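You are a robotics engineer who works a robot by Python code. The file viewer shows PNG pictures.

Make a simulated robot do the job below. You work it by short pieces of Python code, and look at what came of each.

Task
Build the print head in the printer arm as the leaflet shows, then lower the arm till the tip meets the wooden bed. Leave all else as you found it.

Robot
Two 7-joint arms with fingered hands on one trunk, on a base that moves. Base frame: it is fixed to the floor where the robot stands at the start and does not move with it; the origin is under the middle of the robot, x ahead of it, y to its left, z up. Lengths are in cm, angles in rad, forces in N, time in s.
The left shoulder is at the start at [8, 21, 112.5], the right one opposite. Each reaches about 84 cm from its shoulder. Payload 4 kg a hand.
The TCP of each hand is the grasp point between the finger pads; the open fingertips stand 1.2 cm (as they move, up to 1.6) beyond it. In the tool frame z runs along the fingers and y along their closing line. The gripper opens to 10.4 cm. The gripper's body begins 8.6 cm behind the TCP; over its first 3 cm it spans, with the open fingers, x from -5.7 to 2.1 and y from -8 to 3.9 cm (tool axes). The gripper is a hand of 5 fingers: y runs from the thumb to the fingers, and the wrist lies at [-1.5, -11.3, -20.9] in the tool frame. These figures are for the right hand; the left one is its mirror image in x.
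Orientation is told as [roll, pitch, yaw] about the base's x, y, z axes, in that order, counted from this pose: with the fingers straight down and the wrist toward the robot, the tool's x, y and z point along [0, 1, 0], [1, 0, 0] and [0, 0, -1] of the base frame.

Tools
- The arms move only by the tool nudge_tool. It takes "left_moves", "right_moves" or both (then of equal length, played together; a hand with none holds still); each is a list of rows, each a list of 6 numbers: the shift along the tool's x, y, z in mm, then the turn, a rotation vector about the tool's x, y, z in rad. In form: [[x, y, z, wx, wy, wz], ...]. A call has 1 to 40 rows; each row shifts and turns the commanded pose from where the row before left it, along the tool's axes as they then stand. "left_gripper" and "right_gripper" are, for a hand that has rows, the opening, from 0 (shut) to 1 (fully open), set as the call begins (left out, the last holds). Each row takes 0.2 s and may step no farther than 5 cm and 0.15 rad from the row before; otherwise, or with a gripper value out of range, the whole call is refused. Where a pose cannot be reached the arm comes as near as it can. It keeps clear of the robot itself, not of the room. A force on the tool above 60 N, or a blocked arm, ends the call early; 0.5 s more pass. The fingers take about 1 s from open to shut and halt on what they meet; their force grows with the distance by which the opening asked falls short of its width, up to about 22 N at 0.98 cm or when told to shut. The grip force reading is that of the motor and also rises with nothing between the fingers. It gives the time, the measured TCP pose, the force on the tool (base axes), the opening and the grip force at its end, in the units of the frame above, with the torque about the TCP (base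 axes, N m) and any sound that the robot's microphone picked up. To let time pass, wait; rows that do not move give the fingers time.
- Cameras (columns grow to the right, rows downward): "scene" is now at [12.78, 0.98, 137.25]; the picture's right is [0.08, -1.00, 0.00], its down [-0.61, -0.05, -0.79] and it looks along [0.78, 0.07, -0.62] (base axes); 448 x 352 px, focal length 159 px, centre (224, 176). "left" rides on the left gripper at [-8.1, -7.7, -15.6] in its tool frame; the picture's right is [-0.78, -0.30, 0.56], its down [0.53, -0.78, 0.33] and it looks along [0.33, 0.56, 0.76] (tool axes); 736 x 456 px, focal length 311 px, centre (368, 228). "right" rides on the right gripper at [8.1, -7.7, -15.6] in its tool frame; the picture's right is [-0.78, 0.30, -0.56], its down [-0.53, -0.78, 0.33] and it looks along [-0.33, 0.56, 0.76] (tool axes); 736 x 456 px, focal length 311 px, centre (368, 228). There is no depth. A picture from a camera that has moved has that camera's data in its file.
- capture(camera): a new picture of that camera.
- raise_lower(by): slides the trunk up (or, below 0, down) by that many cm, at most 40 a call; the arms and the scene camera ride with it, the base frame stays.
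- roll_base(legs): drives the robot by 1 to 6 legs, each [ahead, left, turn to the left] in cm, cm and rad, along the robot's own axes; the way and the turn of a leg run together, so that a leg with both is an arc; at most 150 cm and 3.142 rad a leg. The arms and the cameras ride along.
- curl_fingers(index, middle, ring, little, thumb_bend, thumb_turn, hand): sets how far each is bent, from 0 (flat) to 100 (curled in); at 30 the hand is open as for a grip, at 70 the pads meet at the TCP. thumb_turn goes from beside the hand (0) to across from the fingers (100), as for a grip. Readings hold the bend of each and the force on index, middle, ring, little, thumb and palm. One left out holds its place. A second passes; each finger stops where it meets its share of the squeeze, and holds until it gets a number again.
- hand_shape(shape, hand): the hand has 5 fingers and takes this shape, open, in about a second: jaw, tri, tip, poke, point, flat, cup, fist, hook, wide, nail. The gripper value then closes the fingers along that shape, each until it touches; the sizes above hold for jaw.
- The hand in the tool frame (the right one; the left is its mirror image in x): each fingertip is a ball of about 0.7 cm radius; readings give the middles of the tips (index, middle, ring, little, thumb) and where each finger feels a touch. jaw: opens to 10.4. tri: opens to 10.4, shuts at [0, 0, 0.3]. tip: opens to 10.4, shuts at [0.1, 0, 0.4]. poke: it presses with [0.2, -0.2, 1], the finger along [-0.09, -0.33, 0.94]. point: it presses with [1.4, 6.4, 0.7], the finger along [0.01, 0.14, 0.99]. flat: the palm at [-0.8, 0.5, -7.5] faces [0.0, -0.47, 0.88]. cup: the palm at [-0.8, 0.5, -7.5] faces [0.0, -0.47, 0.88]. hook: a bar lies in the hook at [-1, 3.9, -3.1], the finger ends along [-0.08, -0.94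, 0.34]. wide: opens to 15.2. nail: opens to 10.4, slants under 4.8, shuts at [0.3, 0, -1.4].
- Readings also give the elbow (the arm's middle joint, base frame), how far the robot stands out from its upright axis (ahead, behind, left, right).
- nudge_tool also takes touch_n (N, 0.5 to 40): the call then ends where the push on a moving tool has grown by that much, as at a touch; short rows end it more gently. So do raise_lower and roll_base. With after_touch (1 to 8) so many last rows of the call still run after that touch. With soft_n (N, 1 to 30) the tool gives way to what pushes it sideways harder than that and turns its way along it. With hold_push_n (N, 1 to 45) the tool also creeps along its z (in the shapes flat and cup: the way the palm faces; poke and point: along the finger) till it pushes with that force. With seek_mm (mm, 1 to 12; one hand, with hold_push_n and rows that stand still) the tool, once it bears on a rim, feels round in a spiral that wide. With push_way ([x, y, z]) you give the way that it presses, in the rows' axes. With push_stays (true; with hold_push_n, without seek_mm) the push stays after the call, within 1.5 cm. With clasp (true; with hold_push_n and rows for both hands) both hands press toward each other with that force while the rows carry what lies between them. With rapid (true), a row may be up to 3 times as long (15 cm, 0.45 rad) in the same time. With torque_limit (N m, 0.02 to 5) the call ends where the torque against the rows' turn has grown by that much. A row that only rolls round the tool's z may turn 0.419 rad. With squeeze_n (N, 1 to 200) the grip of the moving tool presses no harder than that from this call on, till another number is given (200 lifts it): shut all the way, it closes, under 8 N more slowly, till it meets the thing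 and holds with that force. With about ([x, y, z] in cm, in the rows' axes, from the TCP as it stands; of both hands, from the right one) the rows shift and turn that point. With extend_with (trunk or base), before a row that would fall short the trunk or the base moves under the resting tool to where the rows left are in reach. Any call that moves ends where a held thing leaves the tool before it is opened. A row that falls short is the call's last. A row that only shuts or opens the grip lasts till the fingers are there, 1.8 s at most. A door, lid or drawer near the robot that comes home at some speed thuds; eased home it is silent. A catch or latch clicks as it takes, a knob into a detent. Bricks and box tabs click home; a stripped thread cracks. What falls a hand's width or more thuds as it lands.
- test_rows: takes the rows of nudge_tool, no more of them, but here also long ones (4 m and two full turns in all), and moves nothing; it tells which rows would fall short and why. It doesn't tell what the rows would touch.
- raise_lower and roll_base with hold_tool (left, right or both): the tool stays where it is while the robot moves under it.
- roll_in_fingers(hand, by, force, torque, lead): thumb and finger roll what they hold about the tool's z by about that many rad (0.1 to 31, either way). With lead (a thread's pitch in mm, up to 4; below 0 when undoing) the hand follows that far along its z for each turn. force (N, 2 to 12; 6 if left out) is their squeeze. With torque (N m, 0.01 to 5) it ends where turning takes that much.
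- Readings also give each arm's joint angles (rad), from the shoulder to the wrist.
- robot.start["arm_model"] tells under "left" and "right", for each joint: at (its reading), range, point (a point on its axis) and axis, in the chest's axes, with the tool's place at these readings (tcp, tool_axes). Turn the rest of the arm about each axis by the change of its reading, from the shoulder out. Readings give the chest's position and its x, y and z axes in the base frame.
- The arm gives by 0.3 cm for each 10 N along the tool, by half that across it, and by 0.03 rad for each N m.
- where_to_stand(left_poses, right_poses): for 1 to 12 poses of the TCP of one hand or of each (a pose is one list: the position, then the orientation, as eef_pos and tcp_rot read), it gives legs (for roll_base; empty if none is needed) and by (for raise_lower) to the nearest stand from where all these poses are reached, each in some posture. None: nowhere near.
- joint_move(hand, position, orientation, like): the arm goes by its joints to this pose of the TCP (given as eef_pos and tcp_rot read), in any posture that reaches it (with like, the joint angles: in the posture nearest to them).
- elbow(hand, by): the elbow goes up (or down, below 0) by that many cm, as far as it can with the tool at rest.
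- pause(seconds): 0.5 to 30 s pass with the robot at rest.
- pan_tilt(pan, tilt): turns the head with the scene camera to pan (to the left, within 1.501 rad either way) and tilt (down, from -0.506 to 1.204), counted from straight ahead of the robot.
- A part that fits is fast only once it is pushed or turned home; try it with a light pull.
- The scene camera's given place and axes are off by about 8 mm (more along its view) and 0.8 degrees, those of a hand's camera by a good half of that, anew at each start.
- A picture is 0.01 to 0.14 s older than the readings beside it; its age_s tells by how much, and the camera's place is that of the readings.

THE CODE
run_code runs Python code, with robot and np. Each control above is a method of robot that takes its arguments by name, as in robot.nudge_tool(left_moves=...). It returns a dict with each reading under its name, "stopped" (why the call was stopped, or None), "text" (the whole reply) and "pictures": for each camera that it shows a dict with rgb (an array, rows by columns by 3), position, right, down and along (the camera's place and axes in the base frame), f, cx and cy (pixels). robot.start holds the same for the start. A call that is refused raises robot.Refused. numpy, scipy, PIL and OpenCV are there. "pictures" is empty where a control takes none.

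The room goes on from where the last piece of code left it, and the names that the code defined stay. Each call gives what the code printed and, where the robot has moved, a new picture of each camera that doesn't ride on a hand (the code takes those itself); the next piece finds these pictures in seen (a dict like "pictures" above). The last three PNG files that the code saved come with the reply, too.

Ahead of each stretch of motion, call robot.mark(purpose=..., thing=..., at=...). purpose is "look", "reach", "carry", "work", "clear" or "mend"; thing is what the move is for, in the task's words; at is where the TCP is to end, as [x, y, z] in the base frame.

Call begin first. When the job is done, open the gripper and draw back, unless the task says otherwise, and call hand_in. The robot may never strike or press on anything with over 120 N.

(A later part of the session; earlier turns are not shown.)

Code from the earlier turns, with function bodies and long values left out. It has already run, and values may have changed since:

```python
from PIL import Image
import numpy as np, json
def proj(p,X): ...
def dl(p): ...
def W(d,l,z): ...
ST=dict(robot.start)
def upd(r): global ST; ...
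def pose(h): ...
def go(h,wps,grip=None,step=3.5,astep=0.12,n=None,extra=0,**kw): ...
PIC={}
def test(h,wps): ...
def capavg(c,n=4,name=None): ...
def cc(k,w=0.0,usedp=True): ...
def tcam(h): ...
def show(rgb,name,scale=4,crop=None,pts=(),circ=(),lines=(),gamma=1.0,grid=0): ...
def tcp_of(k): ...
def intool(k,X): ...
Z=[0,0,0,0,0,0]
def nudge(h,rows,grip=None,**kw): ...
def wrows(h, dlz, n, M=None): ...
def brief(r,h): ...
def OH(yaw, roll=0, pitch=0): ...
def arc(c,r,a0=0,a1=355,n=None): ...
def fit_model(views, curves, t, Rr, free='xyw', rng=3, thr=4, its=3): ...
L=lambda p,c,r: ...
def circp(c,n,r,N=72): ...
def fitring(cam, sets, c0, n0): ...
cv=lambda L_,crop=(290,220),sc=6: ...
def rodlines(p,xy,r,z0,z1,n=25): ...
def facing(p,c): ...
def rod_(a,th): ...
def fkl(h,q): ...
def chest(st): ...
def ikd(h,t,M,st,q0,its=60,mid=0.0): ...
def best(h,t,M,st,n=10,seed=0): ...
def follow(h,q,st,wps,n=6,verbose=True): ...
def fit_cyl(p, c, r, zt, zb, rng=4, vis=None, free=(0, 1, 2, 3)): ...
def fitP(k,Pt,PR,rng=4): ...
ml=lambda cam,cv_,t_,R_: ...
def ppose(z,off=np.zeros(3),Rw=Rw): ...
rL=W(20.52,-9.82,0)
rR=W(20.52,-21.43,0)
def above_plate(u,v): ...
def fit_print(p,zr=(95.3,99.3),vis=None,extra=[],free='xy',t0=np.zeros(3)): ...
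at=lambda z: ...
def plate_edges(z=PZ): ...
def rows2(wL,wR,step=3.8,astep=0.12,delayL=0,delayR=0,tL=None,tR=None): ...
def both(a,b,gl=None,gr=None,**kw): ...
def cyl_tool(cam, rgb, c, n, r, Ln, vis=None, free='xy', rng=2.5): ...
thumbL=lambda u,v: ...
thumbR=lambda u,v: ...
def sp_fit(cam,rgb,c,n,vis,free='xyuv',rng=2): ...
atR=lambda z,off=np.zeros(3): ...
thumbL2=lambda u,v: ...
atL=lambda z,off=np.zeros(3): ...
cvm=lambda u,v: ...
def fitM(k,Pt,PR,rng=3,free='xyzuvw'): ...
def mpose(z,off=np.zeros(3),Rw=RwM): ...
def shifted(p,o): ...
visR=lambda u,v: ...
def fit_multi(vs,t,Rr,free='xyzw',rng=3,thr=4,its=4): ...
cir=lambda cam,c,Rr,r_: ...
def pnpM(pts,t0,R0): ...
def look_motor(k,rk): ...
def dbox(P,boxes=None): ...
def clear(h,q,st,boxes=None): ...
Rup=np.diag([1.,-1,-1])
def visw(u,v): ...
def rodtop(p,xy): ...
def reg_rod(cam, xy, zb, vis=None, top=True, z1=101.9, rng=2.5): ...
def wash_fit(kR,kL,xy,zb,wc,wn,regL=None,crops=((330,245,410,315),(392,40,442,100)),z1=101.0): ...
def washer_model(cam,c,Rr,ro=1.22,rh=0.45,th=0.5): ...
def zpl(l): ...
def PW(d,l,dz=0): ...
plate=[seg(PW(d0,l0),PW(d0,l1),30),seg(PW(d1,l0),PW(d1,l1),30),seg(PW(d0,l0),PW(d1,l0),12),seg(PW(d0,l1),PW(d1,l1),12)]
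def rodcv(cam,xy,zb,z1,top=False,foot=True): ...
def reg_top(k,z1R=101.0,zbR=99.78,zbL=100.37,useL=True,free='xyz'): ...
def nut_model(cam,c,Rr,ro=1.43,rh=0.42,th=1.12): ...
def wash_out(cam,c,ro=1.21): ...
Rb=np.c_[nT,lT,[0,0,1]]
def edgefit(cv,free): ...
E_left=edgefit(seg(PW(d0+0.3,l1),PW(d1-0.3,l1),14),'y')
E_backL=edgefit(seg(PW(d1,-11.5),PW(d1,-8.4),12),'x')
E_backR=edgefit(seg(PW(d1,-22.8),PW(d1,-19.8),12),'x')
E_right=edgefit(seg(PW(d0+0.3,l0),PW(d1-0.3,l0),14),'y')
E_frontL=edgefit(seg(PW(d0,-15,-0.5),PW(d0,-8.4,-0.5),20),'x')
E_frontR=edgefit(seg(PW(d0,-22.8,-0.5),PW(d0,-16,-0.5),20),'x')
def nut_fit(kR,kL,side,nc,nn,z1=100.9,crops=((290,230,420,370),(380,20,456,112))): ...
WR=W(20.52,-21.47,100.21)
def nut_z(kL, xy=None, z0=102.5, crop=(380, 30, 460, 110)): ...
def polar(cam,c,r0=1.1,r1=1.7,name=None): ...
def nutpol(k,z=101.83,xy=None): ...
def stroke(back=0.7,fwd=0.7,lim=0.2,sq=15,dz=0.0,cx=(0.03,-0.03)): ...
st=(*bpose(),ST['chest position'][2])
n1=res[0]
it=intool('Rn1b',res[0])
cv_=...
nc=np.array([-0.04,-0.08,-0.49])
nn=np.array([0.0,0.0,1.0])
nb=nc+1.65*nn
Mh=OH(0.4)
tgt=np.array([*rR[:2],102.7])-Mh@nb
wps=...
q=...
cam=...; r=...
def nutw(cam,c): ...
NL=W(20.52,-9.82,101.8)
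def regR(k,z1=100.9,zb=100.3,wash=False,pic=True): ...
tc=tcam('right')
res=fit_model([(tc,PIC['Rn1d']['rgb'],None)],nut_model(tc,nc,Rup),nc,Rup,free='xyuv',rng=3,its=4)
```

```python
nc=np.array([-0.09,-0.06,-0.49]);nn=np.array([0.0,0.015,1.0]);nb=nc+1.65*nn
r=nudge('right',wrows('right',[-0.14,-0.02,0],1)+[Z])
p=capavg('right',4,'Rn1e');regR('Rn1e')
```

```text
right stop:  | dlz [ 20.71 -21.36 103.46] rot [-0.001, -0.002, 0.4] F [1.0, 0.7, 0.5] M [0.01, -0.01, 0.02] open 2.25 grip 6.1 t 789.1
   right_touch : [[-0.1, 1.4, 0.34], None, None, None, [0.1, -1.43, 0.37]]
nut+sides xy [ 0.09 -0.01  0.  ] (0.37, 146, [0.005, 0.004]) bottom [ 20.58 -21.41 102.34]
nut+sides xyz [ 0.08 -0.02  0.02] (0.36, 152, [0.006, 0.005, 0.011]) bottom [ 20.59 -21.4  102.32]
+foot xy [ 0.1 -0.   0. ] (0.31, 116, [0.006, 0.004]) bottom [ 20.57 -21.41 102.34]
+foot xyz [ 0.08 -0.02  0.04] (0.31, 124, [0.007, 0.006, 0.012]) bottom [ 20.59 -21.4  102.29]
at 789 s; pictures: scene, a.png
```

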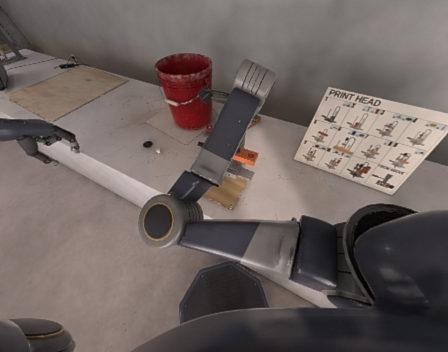

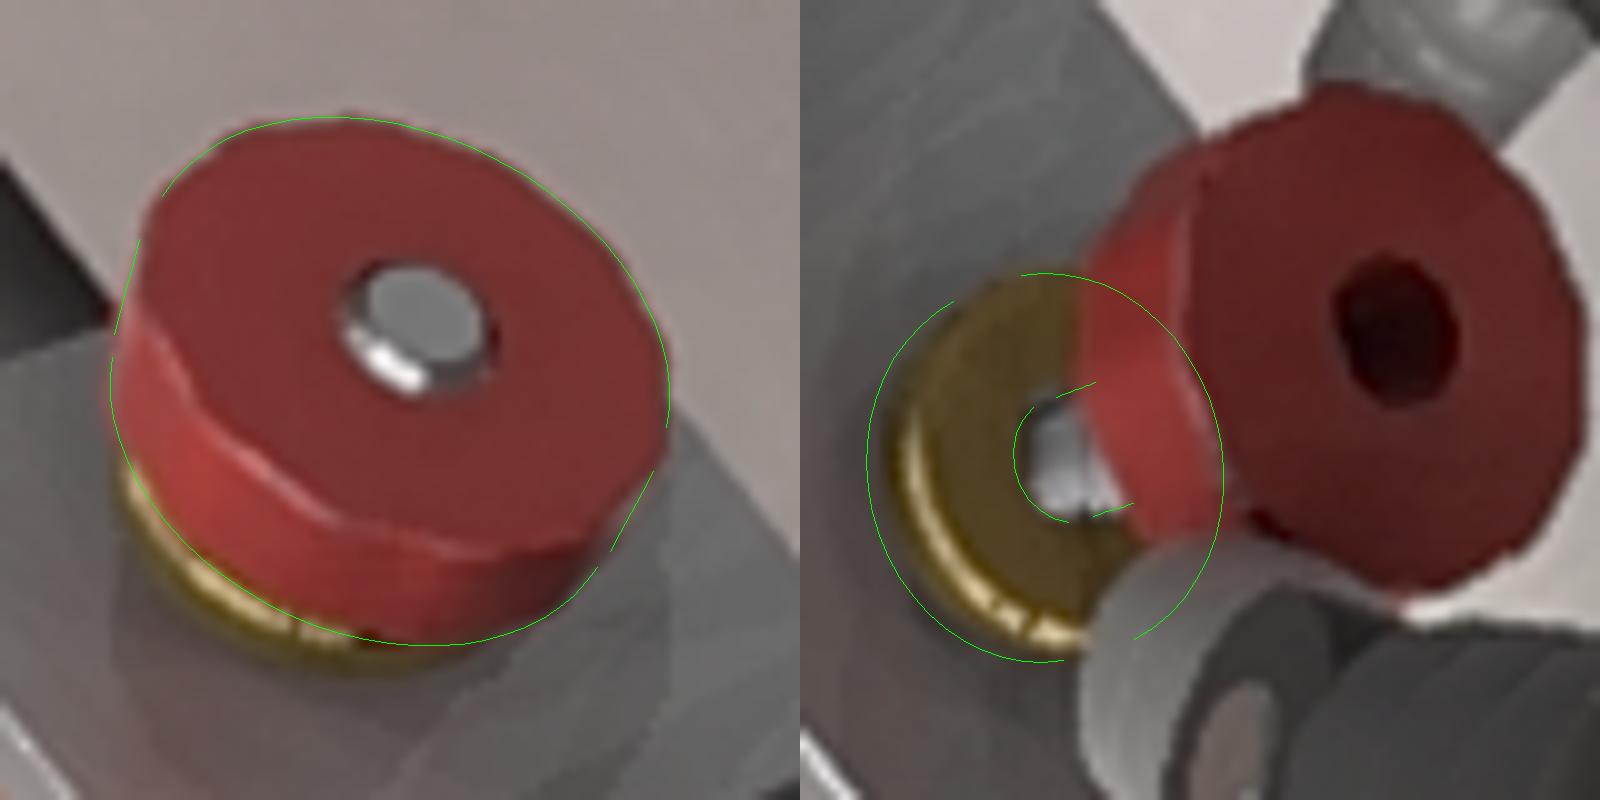

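```python
tc=tcam('right');res=fit_model([(tc,PIC['Rn1e']['rgb'],None)],nut_model(tc,nc,Rup),nc,Rup,free='xyuv',rng=3,its=4);print(res[0].round(2),(-res[1][:,2]).round(3),res[2:])
nc=res[0];nn=-res[1][:,2];nb=nc+1.65*(0.6*nn+0.4*np.array([0,0,1]))
regR('Rn1e',zb=100.45,pic=False)
r=nudge('right',wrows('right',[-0.07,-0.03,-0.12],1)+wrows('right',[0,0,-1.7],10),touch_n=3)
print(r['right_finger forces'],r.get('right_touch'))
p=capavg('right',4,'Rn1f');regR('Rn1f',zb=100.45,z1=100.7)
```

```text
[-0.07 -0.02 -0.49] [ 0.01 -0.01  1.  ] (0.15, 94, [0.006, 0.006, 0.01, 0.01])
nut+sides xy [ 0.09 -0.02  0.  ] (0.34, 156, [0.005, 0.004]) bottom [ 20.57 -21.37 102.34]
nut+sides xyz [ 0.07 -0.02  0.03] (0.34, 161, [0.006, 0.004, 0.01]) bottom [ 20.59 -21.36 102.3 ]
+foot xy [ 0.1  -0.02  0.  ] (0.37, 133, [0.005, 0.004]) bottom [ 20.56 -21.37 102.34]
+foot xyz [ 0.07 -0.02  0.05] (0.25, 136, [0.006, 0.004, 0.011]) bottom [ 20.59 -21.36 102.29]
right stop: stopped in row 11 (right hand): the force on the tool changed by as mu | dlz [ 20.57 -21.39 101.99] rot [-0.001, -0.004, 0.4] F [1.4, 1.7, 0.5] M [0.03, -0.04, 0.04] open 2.32 grip 6.2 t 791.9
   right_touch : [[-0.07, 1.42, 0.38], None, None, None, [0.11, -1.4, 0.18]]
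[5.8, 0.0, 0.0, 0.0, 3.8, 0.1] [[-0.07, 1.42, 0.38], None, None, None, [0.11, -1.4, 0.18]]
nut+sides xy [0.1  0.08 0.  ] (0.35, 98, [0.005, 0.006]) bottom [ 20.38 -21.5  100.82]
nut+sides xyz [-0.1  -0.08  0.28] (0.25, 91, [0.007, 0.007, 0.011]) bottom [ 20.58 -21.34 100.54]
+foot xy [-0.02 -0.1   0.  ] (0.22, 71, [0.006, 0.005]) bottom [ 20.5  -21.32 100.82]
+foot xyz [ 0.   -0.01  0.17] (0.26, 67, [0.012, 0.02, 0.028]) bottom [ 20.48 -21.42 100.65]
at 792 s; pictures: scene, a.png
```

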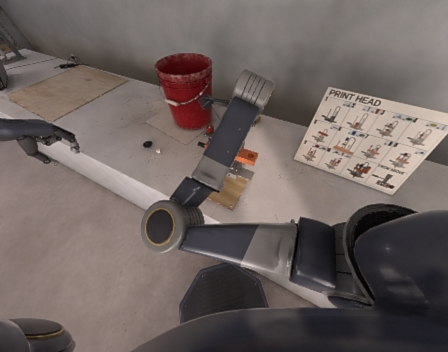

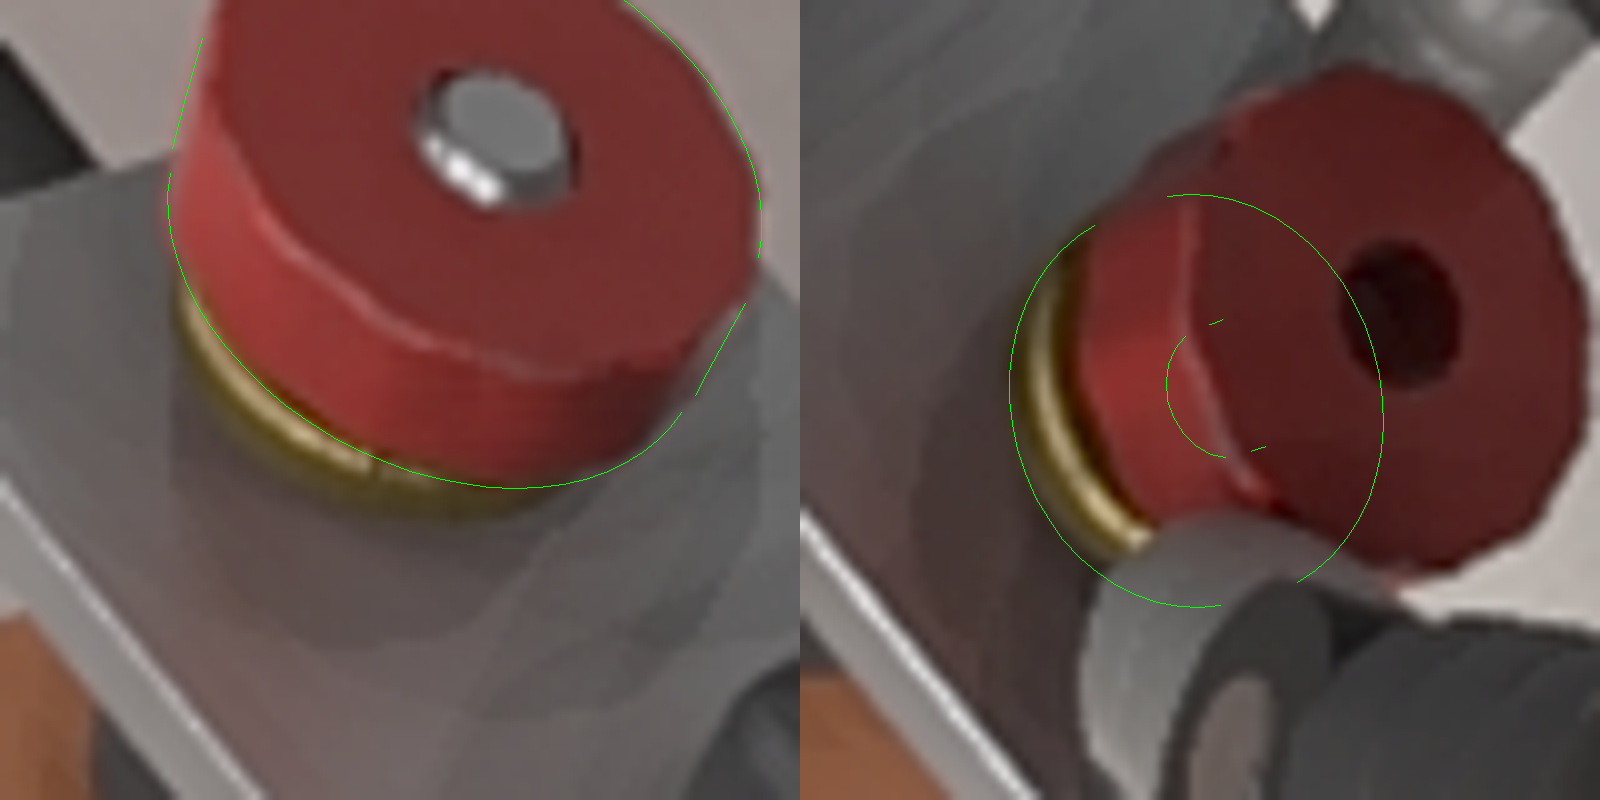

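```python
robot.mark(purpose='work',thing='red thumb nut',at=[float(x) for x in W(20.55,-21.4,101.5)])
r=upd(robot.roll_in_fingers(hand='right',by=12.6,force=7,lead=1.75))
print(r['stopped']);brief(r,'right');print([l_ for l_ in r['text'].split('\n') if not l_.startswith(('left_','right_','chest','stands','trunk','robot x','head'))])
def two_nuts(k,zR=102.1,zL=101.8):
    # register on the left nut (x,y), then the right nut's height; and the other way round
    cam=cc(k,0.3);cl=W(20.52,-9.82,zL);cr=W(20.52,-21.43,zR)
    a=fit_model([(cam,cam['rgb'],None)],nut_model(cam,cl,np.eye(3)),cl,np.eye(3),free='xy',rng=4,its=5)
    c2=shifted(cam,a[0]-cl)
    b=fit_model([(c2,cam['rgb'],None)],nut_model(c2,cr,np.eye(3)),cr,np.eye(3),free='z',rng=4,its=5)
    b2=fit_model([(c2,cam['rgb'],None)],nut_model(c2,b[0],np.eye(3)),b[0],np.eye(3),free='xy',rng=3,its=5)
    print('left',dl(a[0]),a[2:],'right z',dl(b[0]),b[2:],'xy',dl(b2[0]),b2[2:],'in tool',intool(k,b2[0]+a[0]-cl).round(2))
    ln=ml(cam,nut_model(cam,cl,np.eye(3)),a[0],a[1])+ml(c2,nut_model(c2,cr,np.eye(3)),b2[0],b2[1])
    uL=proj(cam,a[0][None])[0];uR=proj(c2,b2[0][None])[0]
    im=Image.new('RGB',(1600,800))
    for i,u in enumerate((uL,uR)): im.paste(show(cam['rgb'],None,8,(u[0]-55,u[1]-45,u[0]+45,u[1]+55),gamma=0.7,lines=ln),(800*i,0))
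    im.save('a.png')
p=capavg('right',4,'Rn1g');two_nuts('Rn1g')
```

```text
None
right stop:  | dlz [ 20.26 -21.39 101.78] rot [-0.001, -0.002, 0.4] F [0.4, -1.1, -0.1] M [0.03, -0.01, 0.01] open 2.88 grip 0.1 t 830.3
   fingers rolled : 12.601
   strokes : 19
['time_s: 830.3', 'fingers rolled: 12.601', 'strokes: 19']
left [ 20.66  -9.7  101.8 ] (0.25, 91, [0.005, 0.004]) right z [ 20.52 -21.43 102.08] (0.51, 46, [0.012]) xy [ 20.5  -21.53 102.08] (0.25, 80, [0.006, 0.005]) in tool [-0.1   0.25 -0.33]
at 830 s; pictures: scene, a.png
```

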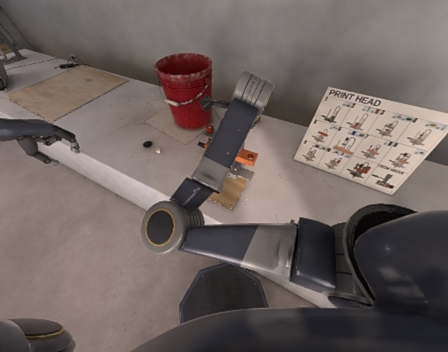

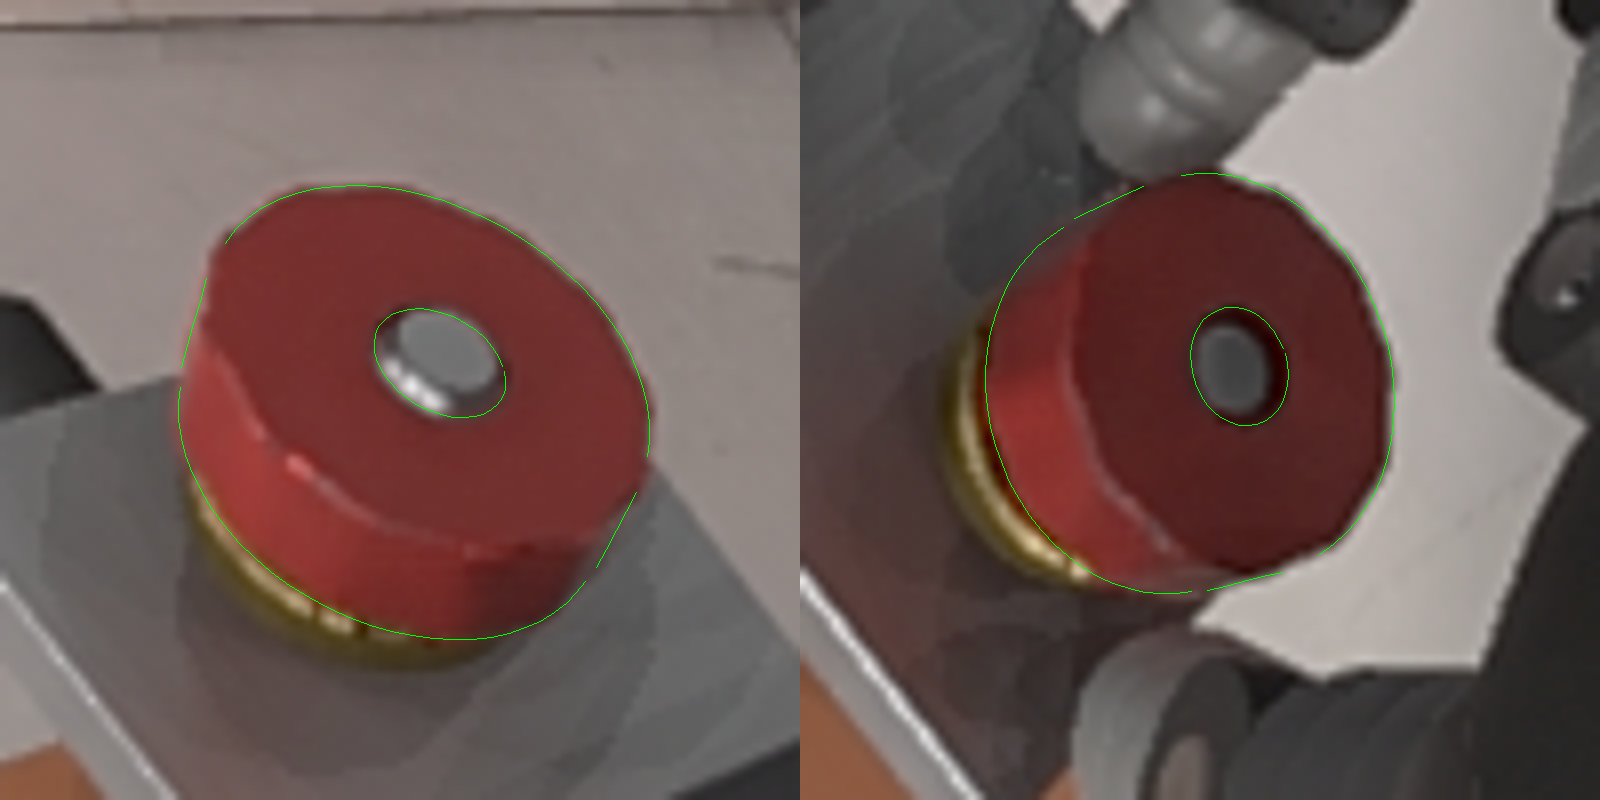

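```python
r=upd(robot.roll_in_fingers(hand='right',by=12,force=8,lead=1.75))
print(r['stopped']);brief(r,'right');print([l_ for l_ in r['text'].split('\n') if not l_.startswith(('left_','right_','chest','stands','trunk','robot x','head'))])
p=capavg('right',4,'Rn1h');two_nuts('Rn1h',zR=101.9)
```

```text
the grip shut on nothing
right stop: the grip shut on nothing | dlz [ 20.18 -21.86 102.86] rot [0.009, -0.003, 1.357] F [-0.5, 0.3, 4.0] M [0.04, 0.03, 0.05] open 0.22 grip 0.1 t 890.1
   right_mean force : [0.12, 0.56, 0.91]
   right_touch : [[0.39, 1.32, 1.24], None, None, None, [0.31, -0.65, 1.02]]
   fingers rolled : 6.667
   strokes : 7
['time_s: 890.1', 'fingers rolled: 6.667', 'strokes: 7', 'stopped: the grip shut on nothing']
left [ 20.55  -9.96 101.8 ] (0.15, 82, [0.006, 0.009]) right z [ 20.52 -21.43 101.67] (0.42, 52, [0.013]) xy [ 20.52 -21.42 101.67] (0.41, 52, [0.007, 0.009]) in tool [-0.17  0.48  1.21]
at 890 s; pictures: scene, a.png
```

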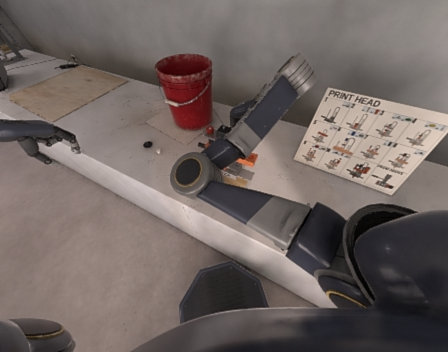

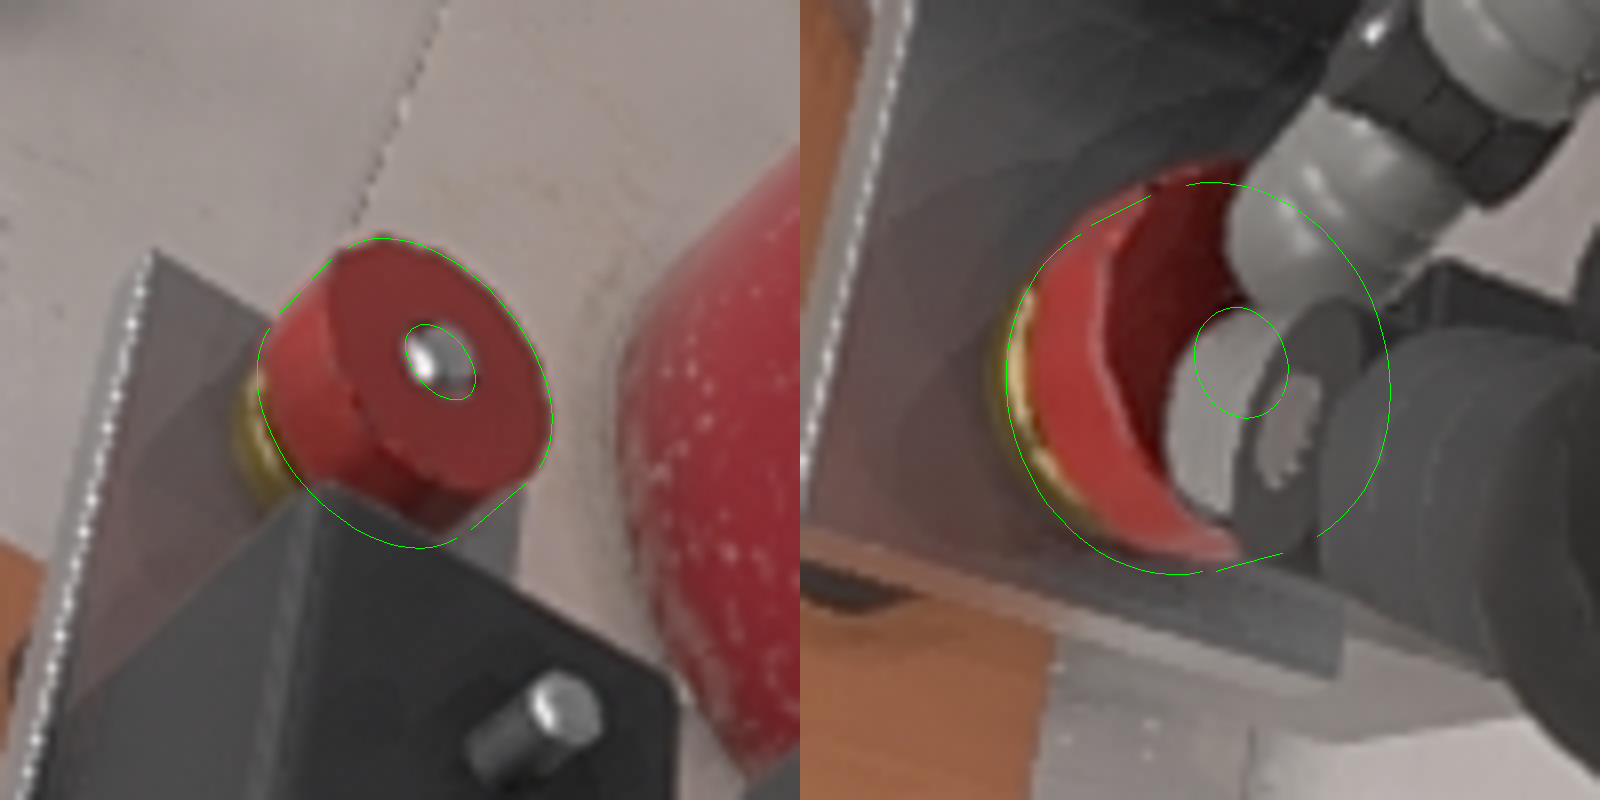

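```python
cam=cc('Rn1h',0.3)
lines=ml(cam,plate,np.zeros(3),np.eye(3))+[L(cam,W(20.52,-9.82,101.8),1.43),L(cam,W(20.52,-21.43,101.85),1.43),L(cam,W(20.52,-15.625,104.5),0.28),L(cam,W(20.52,-27.07,94.64),1.25)]
show(cam['rgb'],'a.png',2.2,None,gamma=0.7,lines=lines)
print(r['text'])
```

```text
time_s: 890.1
left_eef_pos: [25.87, 31.13, 104.59]
left_tcp_rot: [-0.001, -0.001, 0.316]
left_force: [0.4, 0.3, -0.1]
left_mean force: [-0.19, -0.08, 0.26]
left_moment: [-0.02, -0.02, -0.01]
left_opening: 4.24
left_finger_force: 0.1
left_shape: tri
left_bend: [54.0, 54.0, 95.0, 96.0, 53.0, 100.0]
left_finger forces: [0.0, 0.1, 0.0, 0.1, 0.1, 0.0]
left_fingertips: [[-0.86, 2.83, 0.43], [0.88, 2.79, 0.43], [2.52, -0.71, -5.56], [3.64, -0.92, -6.19], [0.0, -2.95, 0.33]]
left_joint angles: [1.145, 1.583, -1.222, 1.271, 1.855, -1.377, -0.621]
left_elbow: [-3.11, 6.83, 115.51]
right_eef_pos: [71.71, 3.47, 102.86]
right_tcp_rot: [0.009, -0.003, 1.715]
right_force: [-0.5, 0.3, 4.0]
right_mean force: [0.12, 0.56, 0.91]
right_moment: [0.04, 0.03, 0.05]
right_opening: 0.22
right_finger_force: 0.1
right_shape: tip
right_bend: [66.0, 93.0, 95.0, 96.0, 70.0, 100.0]
right_finger forces: [3.4, 0.1, 0.0, 0.1, 0.4, 0.1]
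right_fingertips: [[0.1, 1.07, 0.39], [-0.9, -0.41, -4.72], [-2.51, -0.7, -5.53], [-3.55, -0.86, -6.2], [-0.04, -0.34, 0.38]]
right_touch: [[0.39, 1.32, 1.24], -, -, -, [0.31, -0.65, 1.02]]
right_joint angles: [-0.625, 1.442, 1.157, 1.71, -0.778, -1.977, -1.381]
right_elbow: [47.92, -6.81, 111.11]
trunk travel left (down, up): [-53.4, 30.6]
robot x, y, heading: [31.08, -33.13, 1.076]
stands out: [60.0, 27.0, 55.2, 32.4]
chest position: [31.1, -32.79, 115.98]
chest axes: [[0.475, 0.88, -0.0023], [-0.88, 0.475, -0.0016], [-0.0004, 0.0028, 1.0]]
head pan, tilt: [-0.25, 0.949]
fingers rolled: 6.667
strokes: 7
stopped: the grip shut on nothing
at 890 s; pictures: a.png
```

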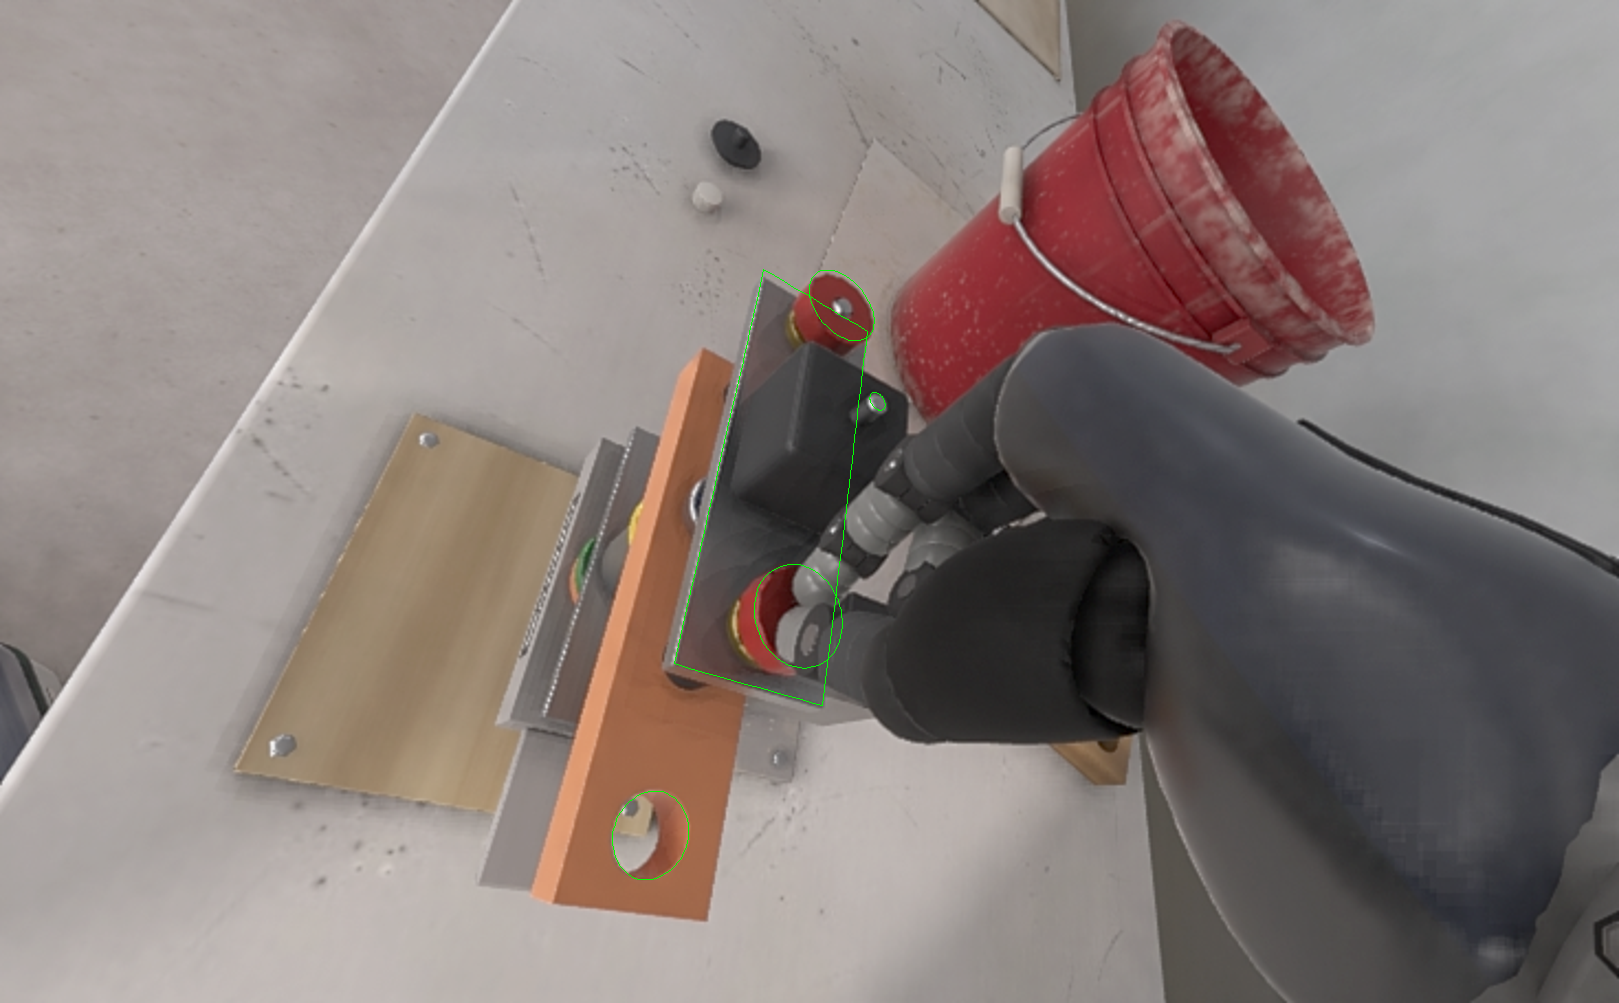

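```python
Mh=OH(0.6)
robot.mark(purpose='mend',thing='red thumb nut',at=[float(x) for x in W(20.55,-21.45,101.45)])
t,M=pose('right')
r=go('right',[(t+[0,0,0.6],OH(1.2)),(W(20.55,-21.45,103.3),Mh)],grip=0.40,astep=0.14,extra=1)
p=capavg('right',4,'Rn1i');two_nuts('Rn1i',zR=101.9)
```

```text
right stop:  | dlz [ 20.7  -21.65 103.16] rot [0.004, -0.005, 0.598] F [0.3, 0.0, 0.4] M [0.02, 0.02, -0.01] open 4.13 grip 0.1 t 892.2
left [ 20.46  -9.9  101.8 ] (0.25, 89, [0.005, 0.007]) right z [ 20.52 -21.43 101.91] (0.49, 57, [0.013]) xy [ 20.54 -21.34 101.91] (0.25, 70, [0.006, 0.006]) in tool [ 0.35 -0.16  1.23]
at 892 s; pictures: scene, a.png
```

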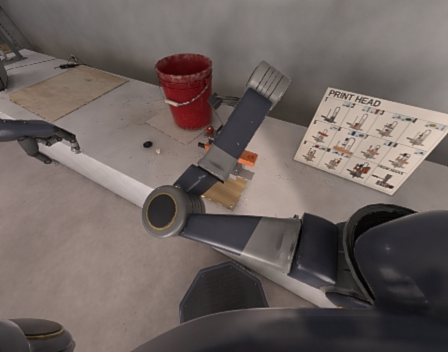

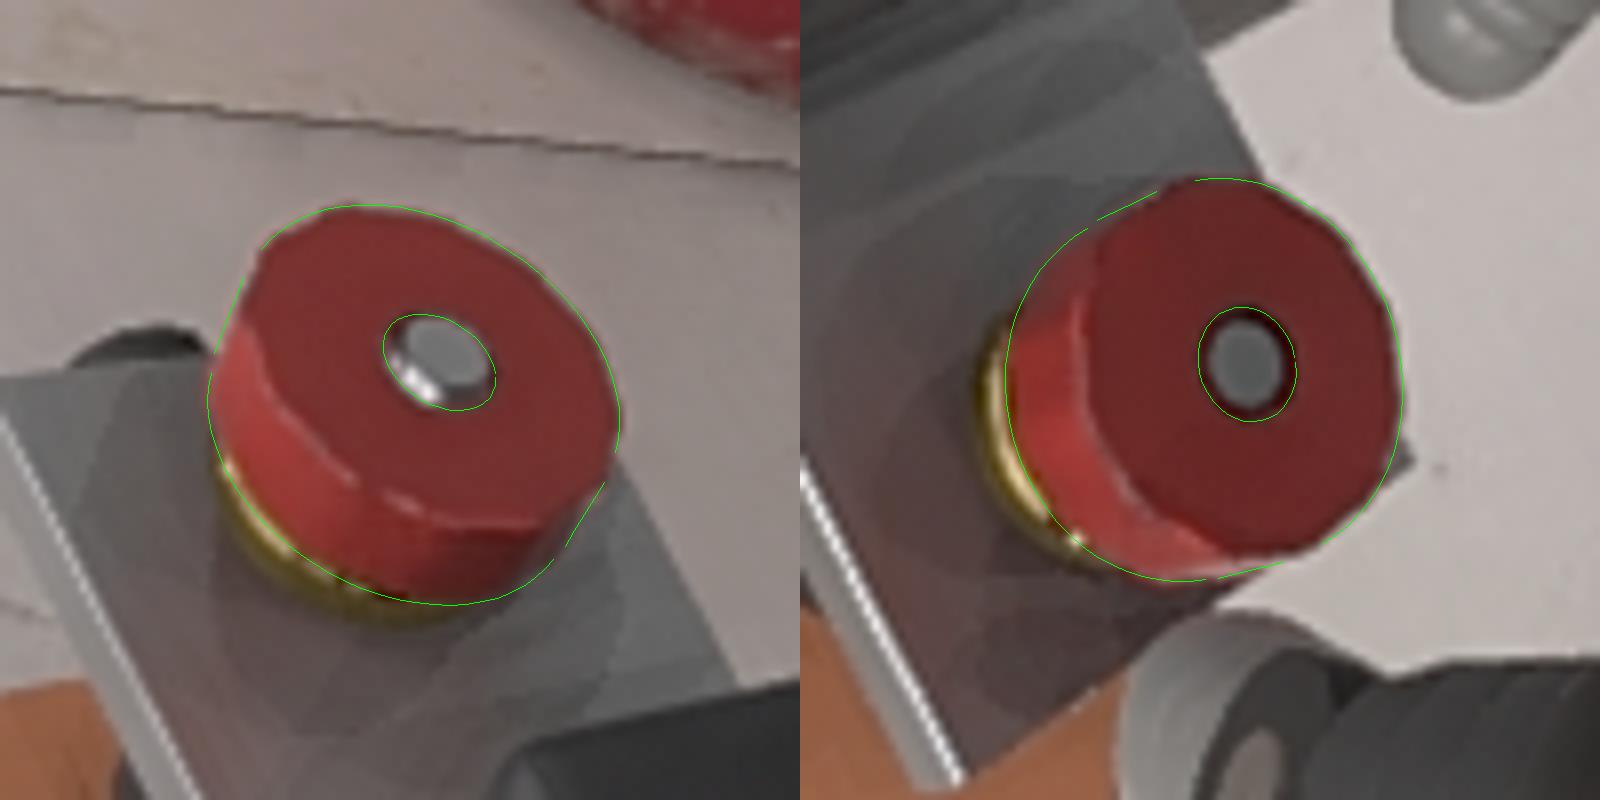

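```python
robot.mark(purpose='work',thing='red thumb nut',at=[float(x) for x in W(20.55,-21.45,101.55)])
r=nudge('right',[[2.8,-1.0,8,0,0,0],[0,0,8,0,0,0]])
print(robot.test_rows(right_moves=[[0,0,0,0,0,0.1]]*11)['text'][:200])
r=nudge('right',[Z],grip=0,squeeze_n=15);m0=r['right_moment'][2]
print(r['right_finger forces'],r.get('right_touch'))
r=nudge('right',[[0,0,0,0,0,0.055]]*20,torque_limit=0.2)
print('Mz',m0,'->',r['right_moment'][2],r['stopped'],r['right_finger forces'],r.get('right_touch'),r.get('sound'))
p=capavg('right',4,'Rn1j');two_nuts('Rn1j',zR=101.95)
```

```text
right stop:  | dlz [ 20.52 -21.54 101.48] rot [0.004, -0.005, 0.598] F [-0.1, 0.0, -0.8] M [-0.02, -0.03, 0.02] open 4.13 grip 0.1 t 893.1
every row is in reach
right fingertips at the last pose, as now bent (base frame): [[74.7, 3.6, 101.2], [71.3, 3.1, 106.3], [70.8, 1.6, 107.1], [70.5, 0.5, 107.8], [68.9, 4.4, 101.3]]
right stop:  | dlz [ 20.52 -21.48 101.52] rot [0.002, -0.005, 0.6] F [-0.9, 2.3, -0.2] M [0.02, -0.02, 0.03] open 2.21 grip 14.9 t 895.2
   right_mean force : [-0.11, 0.66, 0.14]
   right_touch : [[-0.08, 1.48, 0.39], None, None, None, [-0.03, -1.41, 0.21]]
[13.9, 0.0, 0.0, 0.0, 13.0, 0.0] [[-0.08, 1.48, 0.39], None, None, None, [-0.03, -1.41, 0.21]]
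right stop:  | dlz [ 20.53 -21.53 101.56] rot [0.0, -0.008, -0.496] F [1.5, 2.4, 0.3] M [-0.04, -0.06, 0.14] open 2.09 grip 15.1 t 900.3
   right_touch : [[-0.16, 1.45, 0.4], None, None, None, [0.07, -1.42, 0.28]]
Mz 0.03 -> 0.14 None [16.1, 0.0, 0.1, 0.0, 14.2, 0.1] [[-0.16, 1.45, 0.4], None, None, None, [0.07, -1.42, 0.28]] None
left [ 20.53  -9.79 101.8 ] (0.26, 92, [0.002, 0.002]) right z [ 20.52 -21.43 101.84] (0.26, 61, [0.009]) xy [ 20.5  -21.43 101.84] (0.32, 56, [0.01, 0.008]) in tool [ 0.06  0.01 -0.37]
at 900 s; pictures: scene, a.png
```

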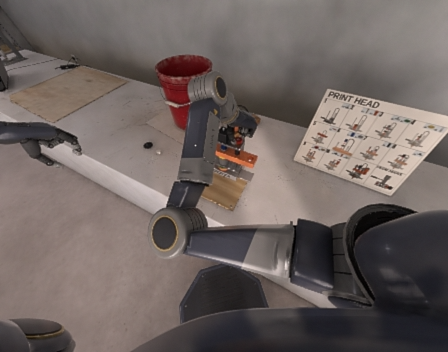

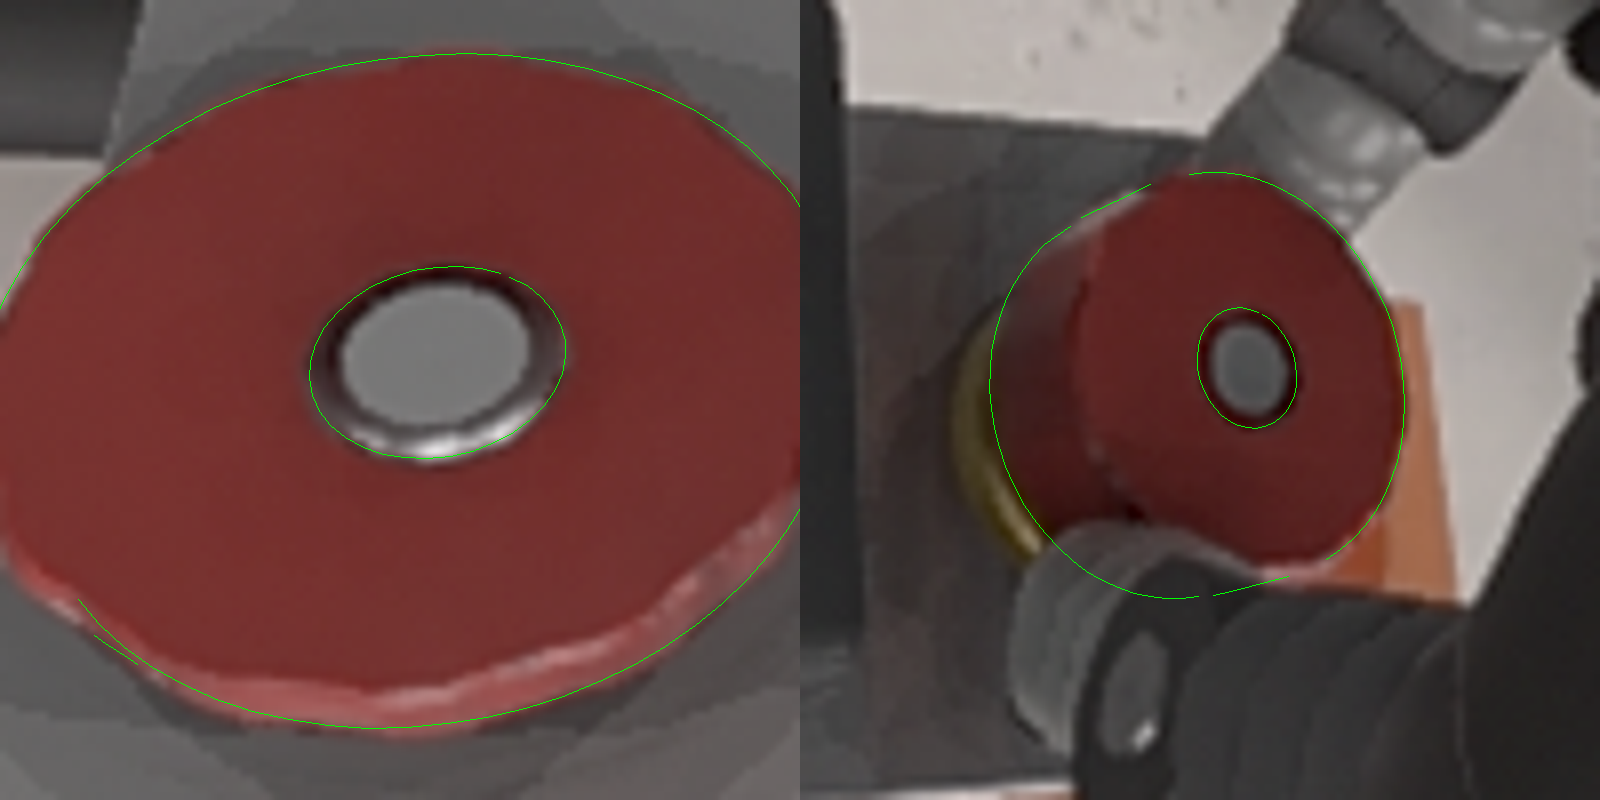

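```python
def stroke(ang=1.1,lim=0.2,sq=15,dz=0.02,cx=(0.04,0.0)):
    n=int(np.ceil(ang/0.3))
    r=nudge('right',[Z]+[[0,0,dz*10/n,0,0,-ang/n]]*n,grip=0.36,about=[cx[0],cx[1],0])
    r=nudge('right',[Z],grip=0,squeeze_n=sq);m0=r['right_moment'][2]
    n=int(np.ceil(ang/0.07))
    r=nudge('right',[[0,0,0,0,0,ang/n]]*n,torque_limit=lim,about=[cx[0],cx[1],0])
    print('Mz',m0,'->',r['right_moment'][2],r['stopped'],r['right_finger forces'],r.get('right_touch'),r.get('sound'))
    return r
for i in range(2):
    r=stroke()
    if r['stopped']: break
p=capavg('right',4,'Rn1k');two_nuts('Rn1k',zR=101.9)
```

```text
right stop:  | dlz [ 20.52 -21.45 101.66] rot [0.0, -0.001, 0.599] F [-0.6, -0.6, -0.3] M [-0.04, 0.01, -0.03] open 3.59 grip 0.0 t 902.6
right stop:  | dlz [ 20.56 -21.49 101.62] rot [0.0, 0.0, 0.593] F [2.3, 0.6, -0.3] M [0.04, -0.02, -0.04] open 2.39 grip 15.1 t 903.9
   right_mean force : [0.66, 0.44, -0.13]
   right_touch : [[0.08, 1.41, 0.36], None, None, None, [0.11, -1.37, 0.3]]
right stop: stopped in row 16 (right hand): the torque grew by the amount asked; t | dlz [ 20.49 -21.5  101.65] rot [0.003, 0.0, -0.455] F [1.0, -0.7, -0.8] M [0.0, -0.02, 0.18] open 2.14 grip 15.4 t 909.8
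   right_touch : [[0.04, 1.29, 0.41], None, None, None, [0.21, -1.38, 0.31]]
Mz -0.04 -> 0.18 stopped in row 16 (right hand): the torque grew by the amount asked; the commanded pose is now the measured one [14.1, 0.1, 0.1, 0.0, 13.3, 0.0] [[0.04, 1.29, 0.41], None, None, None, [0.21, -1.38, 0.31]] None
left [ 20.55  -9.72 101.8 ] (0.26, 95, [0.003, 0.003]) right z [ 20.52 -21.43 101.81] (0.37, 57, [0.009]) xy [ 20.5  -21.44 101.81] (0.35, 53, [0.007, 0.008]) in tool [ 0.14 -0.04 -0.15]
at 910 s; pictures: scene, a.png
```

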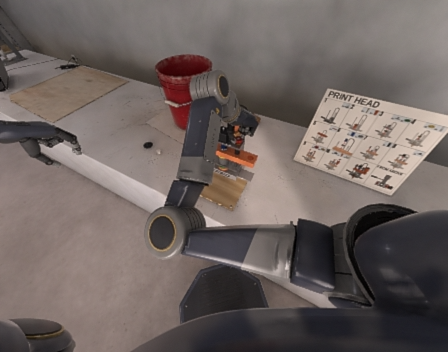

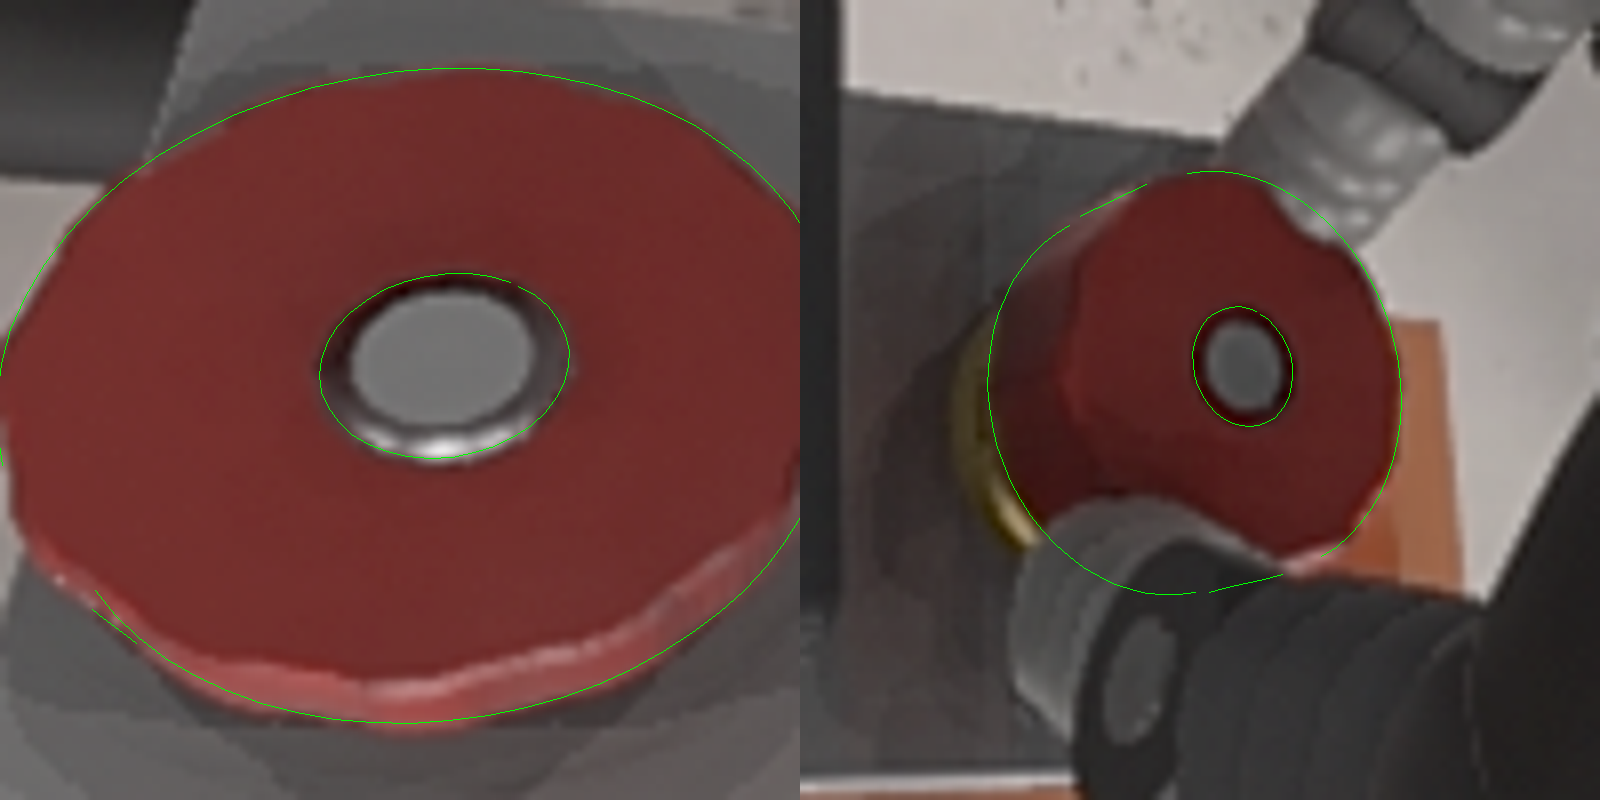

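```python
def protr(k,xy,z):
    cam=cc(k,0.3);c=np.array([*xy[:2],z])
    a=fit_model([(cam,cam['rgb'],None)],nut_model(cam,c,np.eye(3)),c,np.eye(3),free='xy',rng=4,its=5)[0]
    a0=facing(cam,a)
    b=fit_model([(cam,cam['rgb'],None)],[arc([0,0,0],0.29,0,355,40)],a+[0,0,0.1],np.eye(3),free='z',rng=1.5,its=5)
    return round(float(b[0][2]-a[2]),3),b[2:]
for k in ('Rn1g','Rn1i','Rn1j','Rn1k'): print(k,'R',protr(k,rR,101.95),'L',protr(k,rL,101.8))
r=stroke(lim=0.26,sq=18,dz=0.22)
p=capavg('right',4,'Rn1l');two_nuts('Rn1l',zR=101.9);print(protr('Rn1l',rR,101.9))
```

```text
Rn1g R (0.167, (0.25, 27, [0.01])) L (0.164, (0.22, 32, [0.009]))
Rn1i R (-0.009, (0.22, 40, [0.011])) L (0.138, (0.25, 37, [0.01]))
Rn1j R (0.037, (0.25, 40, [0.01])) L (0.159, (0.36, 39, [0.015]))
Rn1k R (0.097, (0.31, 22, [0.016])) L (0.133, (0.27, 38, [0.017]))
right stop:  | dlz [ 20.52 -21.54 101.49] rot [0.001, -0.009, 0.638] F [0.4, -0.4, -0.7] M [0.06, -0.02, -0.02] open 3.76 grip 0.0 t 912.1
right stop:  | dlz [ 20.87 -21.76 101.6 ] rot [0.0, -0.009, 0.631] F [3.3, 0.7, -0.3] M [0.03, -0.04, -0.12] open 2.02 grip 17.9 t 913.6
   right_mean force : [1.16, 0.63, 0.16]
   right_touch : [[0.38, 1.32, 0.5], None, None, None, [0.22, -1.34, 0.3]]
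right stop: stopped in row 16 (right hand): the torque grew by the amount asked; t | dlz [ 20.36 -21.85 101.59] rot [0.001, -0.008, -0.389] F [0.2, -1.6, 1.7] M [0.02, -0.04, 0.18] open 1.89 grip 17.4 t 919.4
   right_touch : [[0.48, 1.45, 0.53], None, None, None, [0.3, -1.44, 0.31]]
Mz -0.12 -> 0.18 stopped in row 16 (right hand): the torque grew by the amount asked; the commanded pose is now the measured one [19.8, 0.0, 0.1, 0.1, 19.3, 0.0] [[0.48, 1.45, 0.53], None, None, None, [0.3, -1.44, 0.31]] None
left [ 20.5   -9.92 101.8 ] (0.35, 92, [0.003, 0.003]) right z [ 20.52 -21.43 101.81] (0.25, 66, [0.009]) xy [ 20.5  -21.43 101.81] (0.26, 65, [0.007, 0.006]) in tool [ 0.38 -0.06 -0.24]
(0.045, (0.25, 40, [0.01]))
at 919 s; pictures: scene, a.png
```

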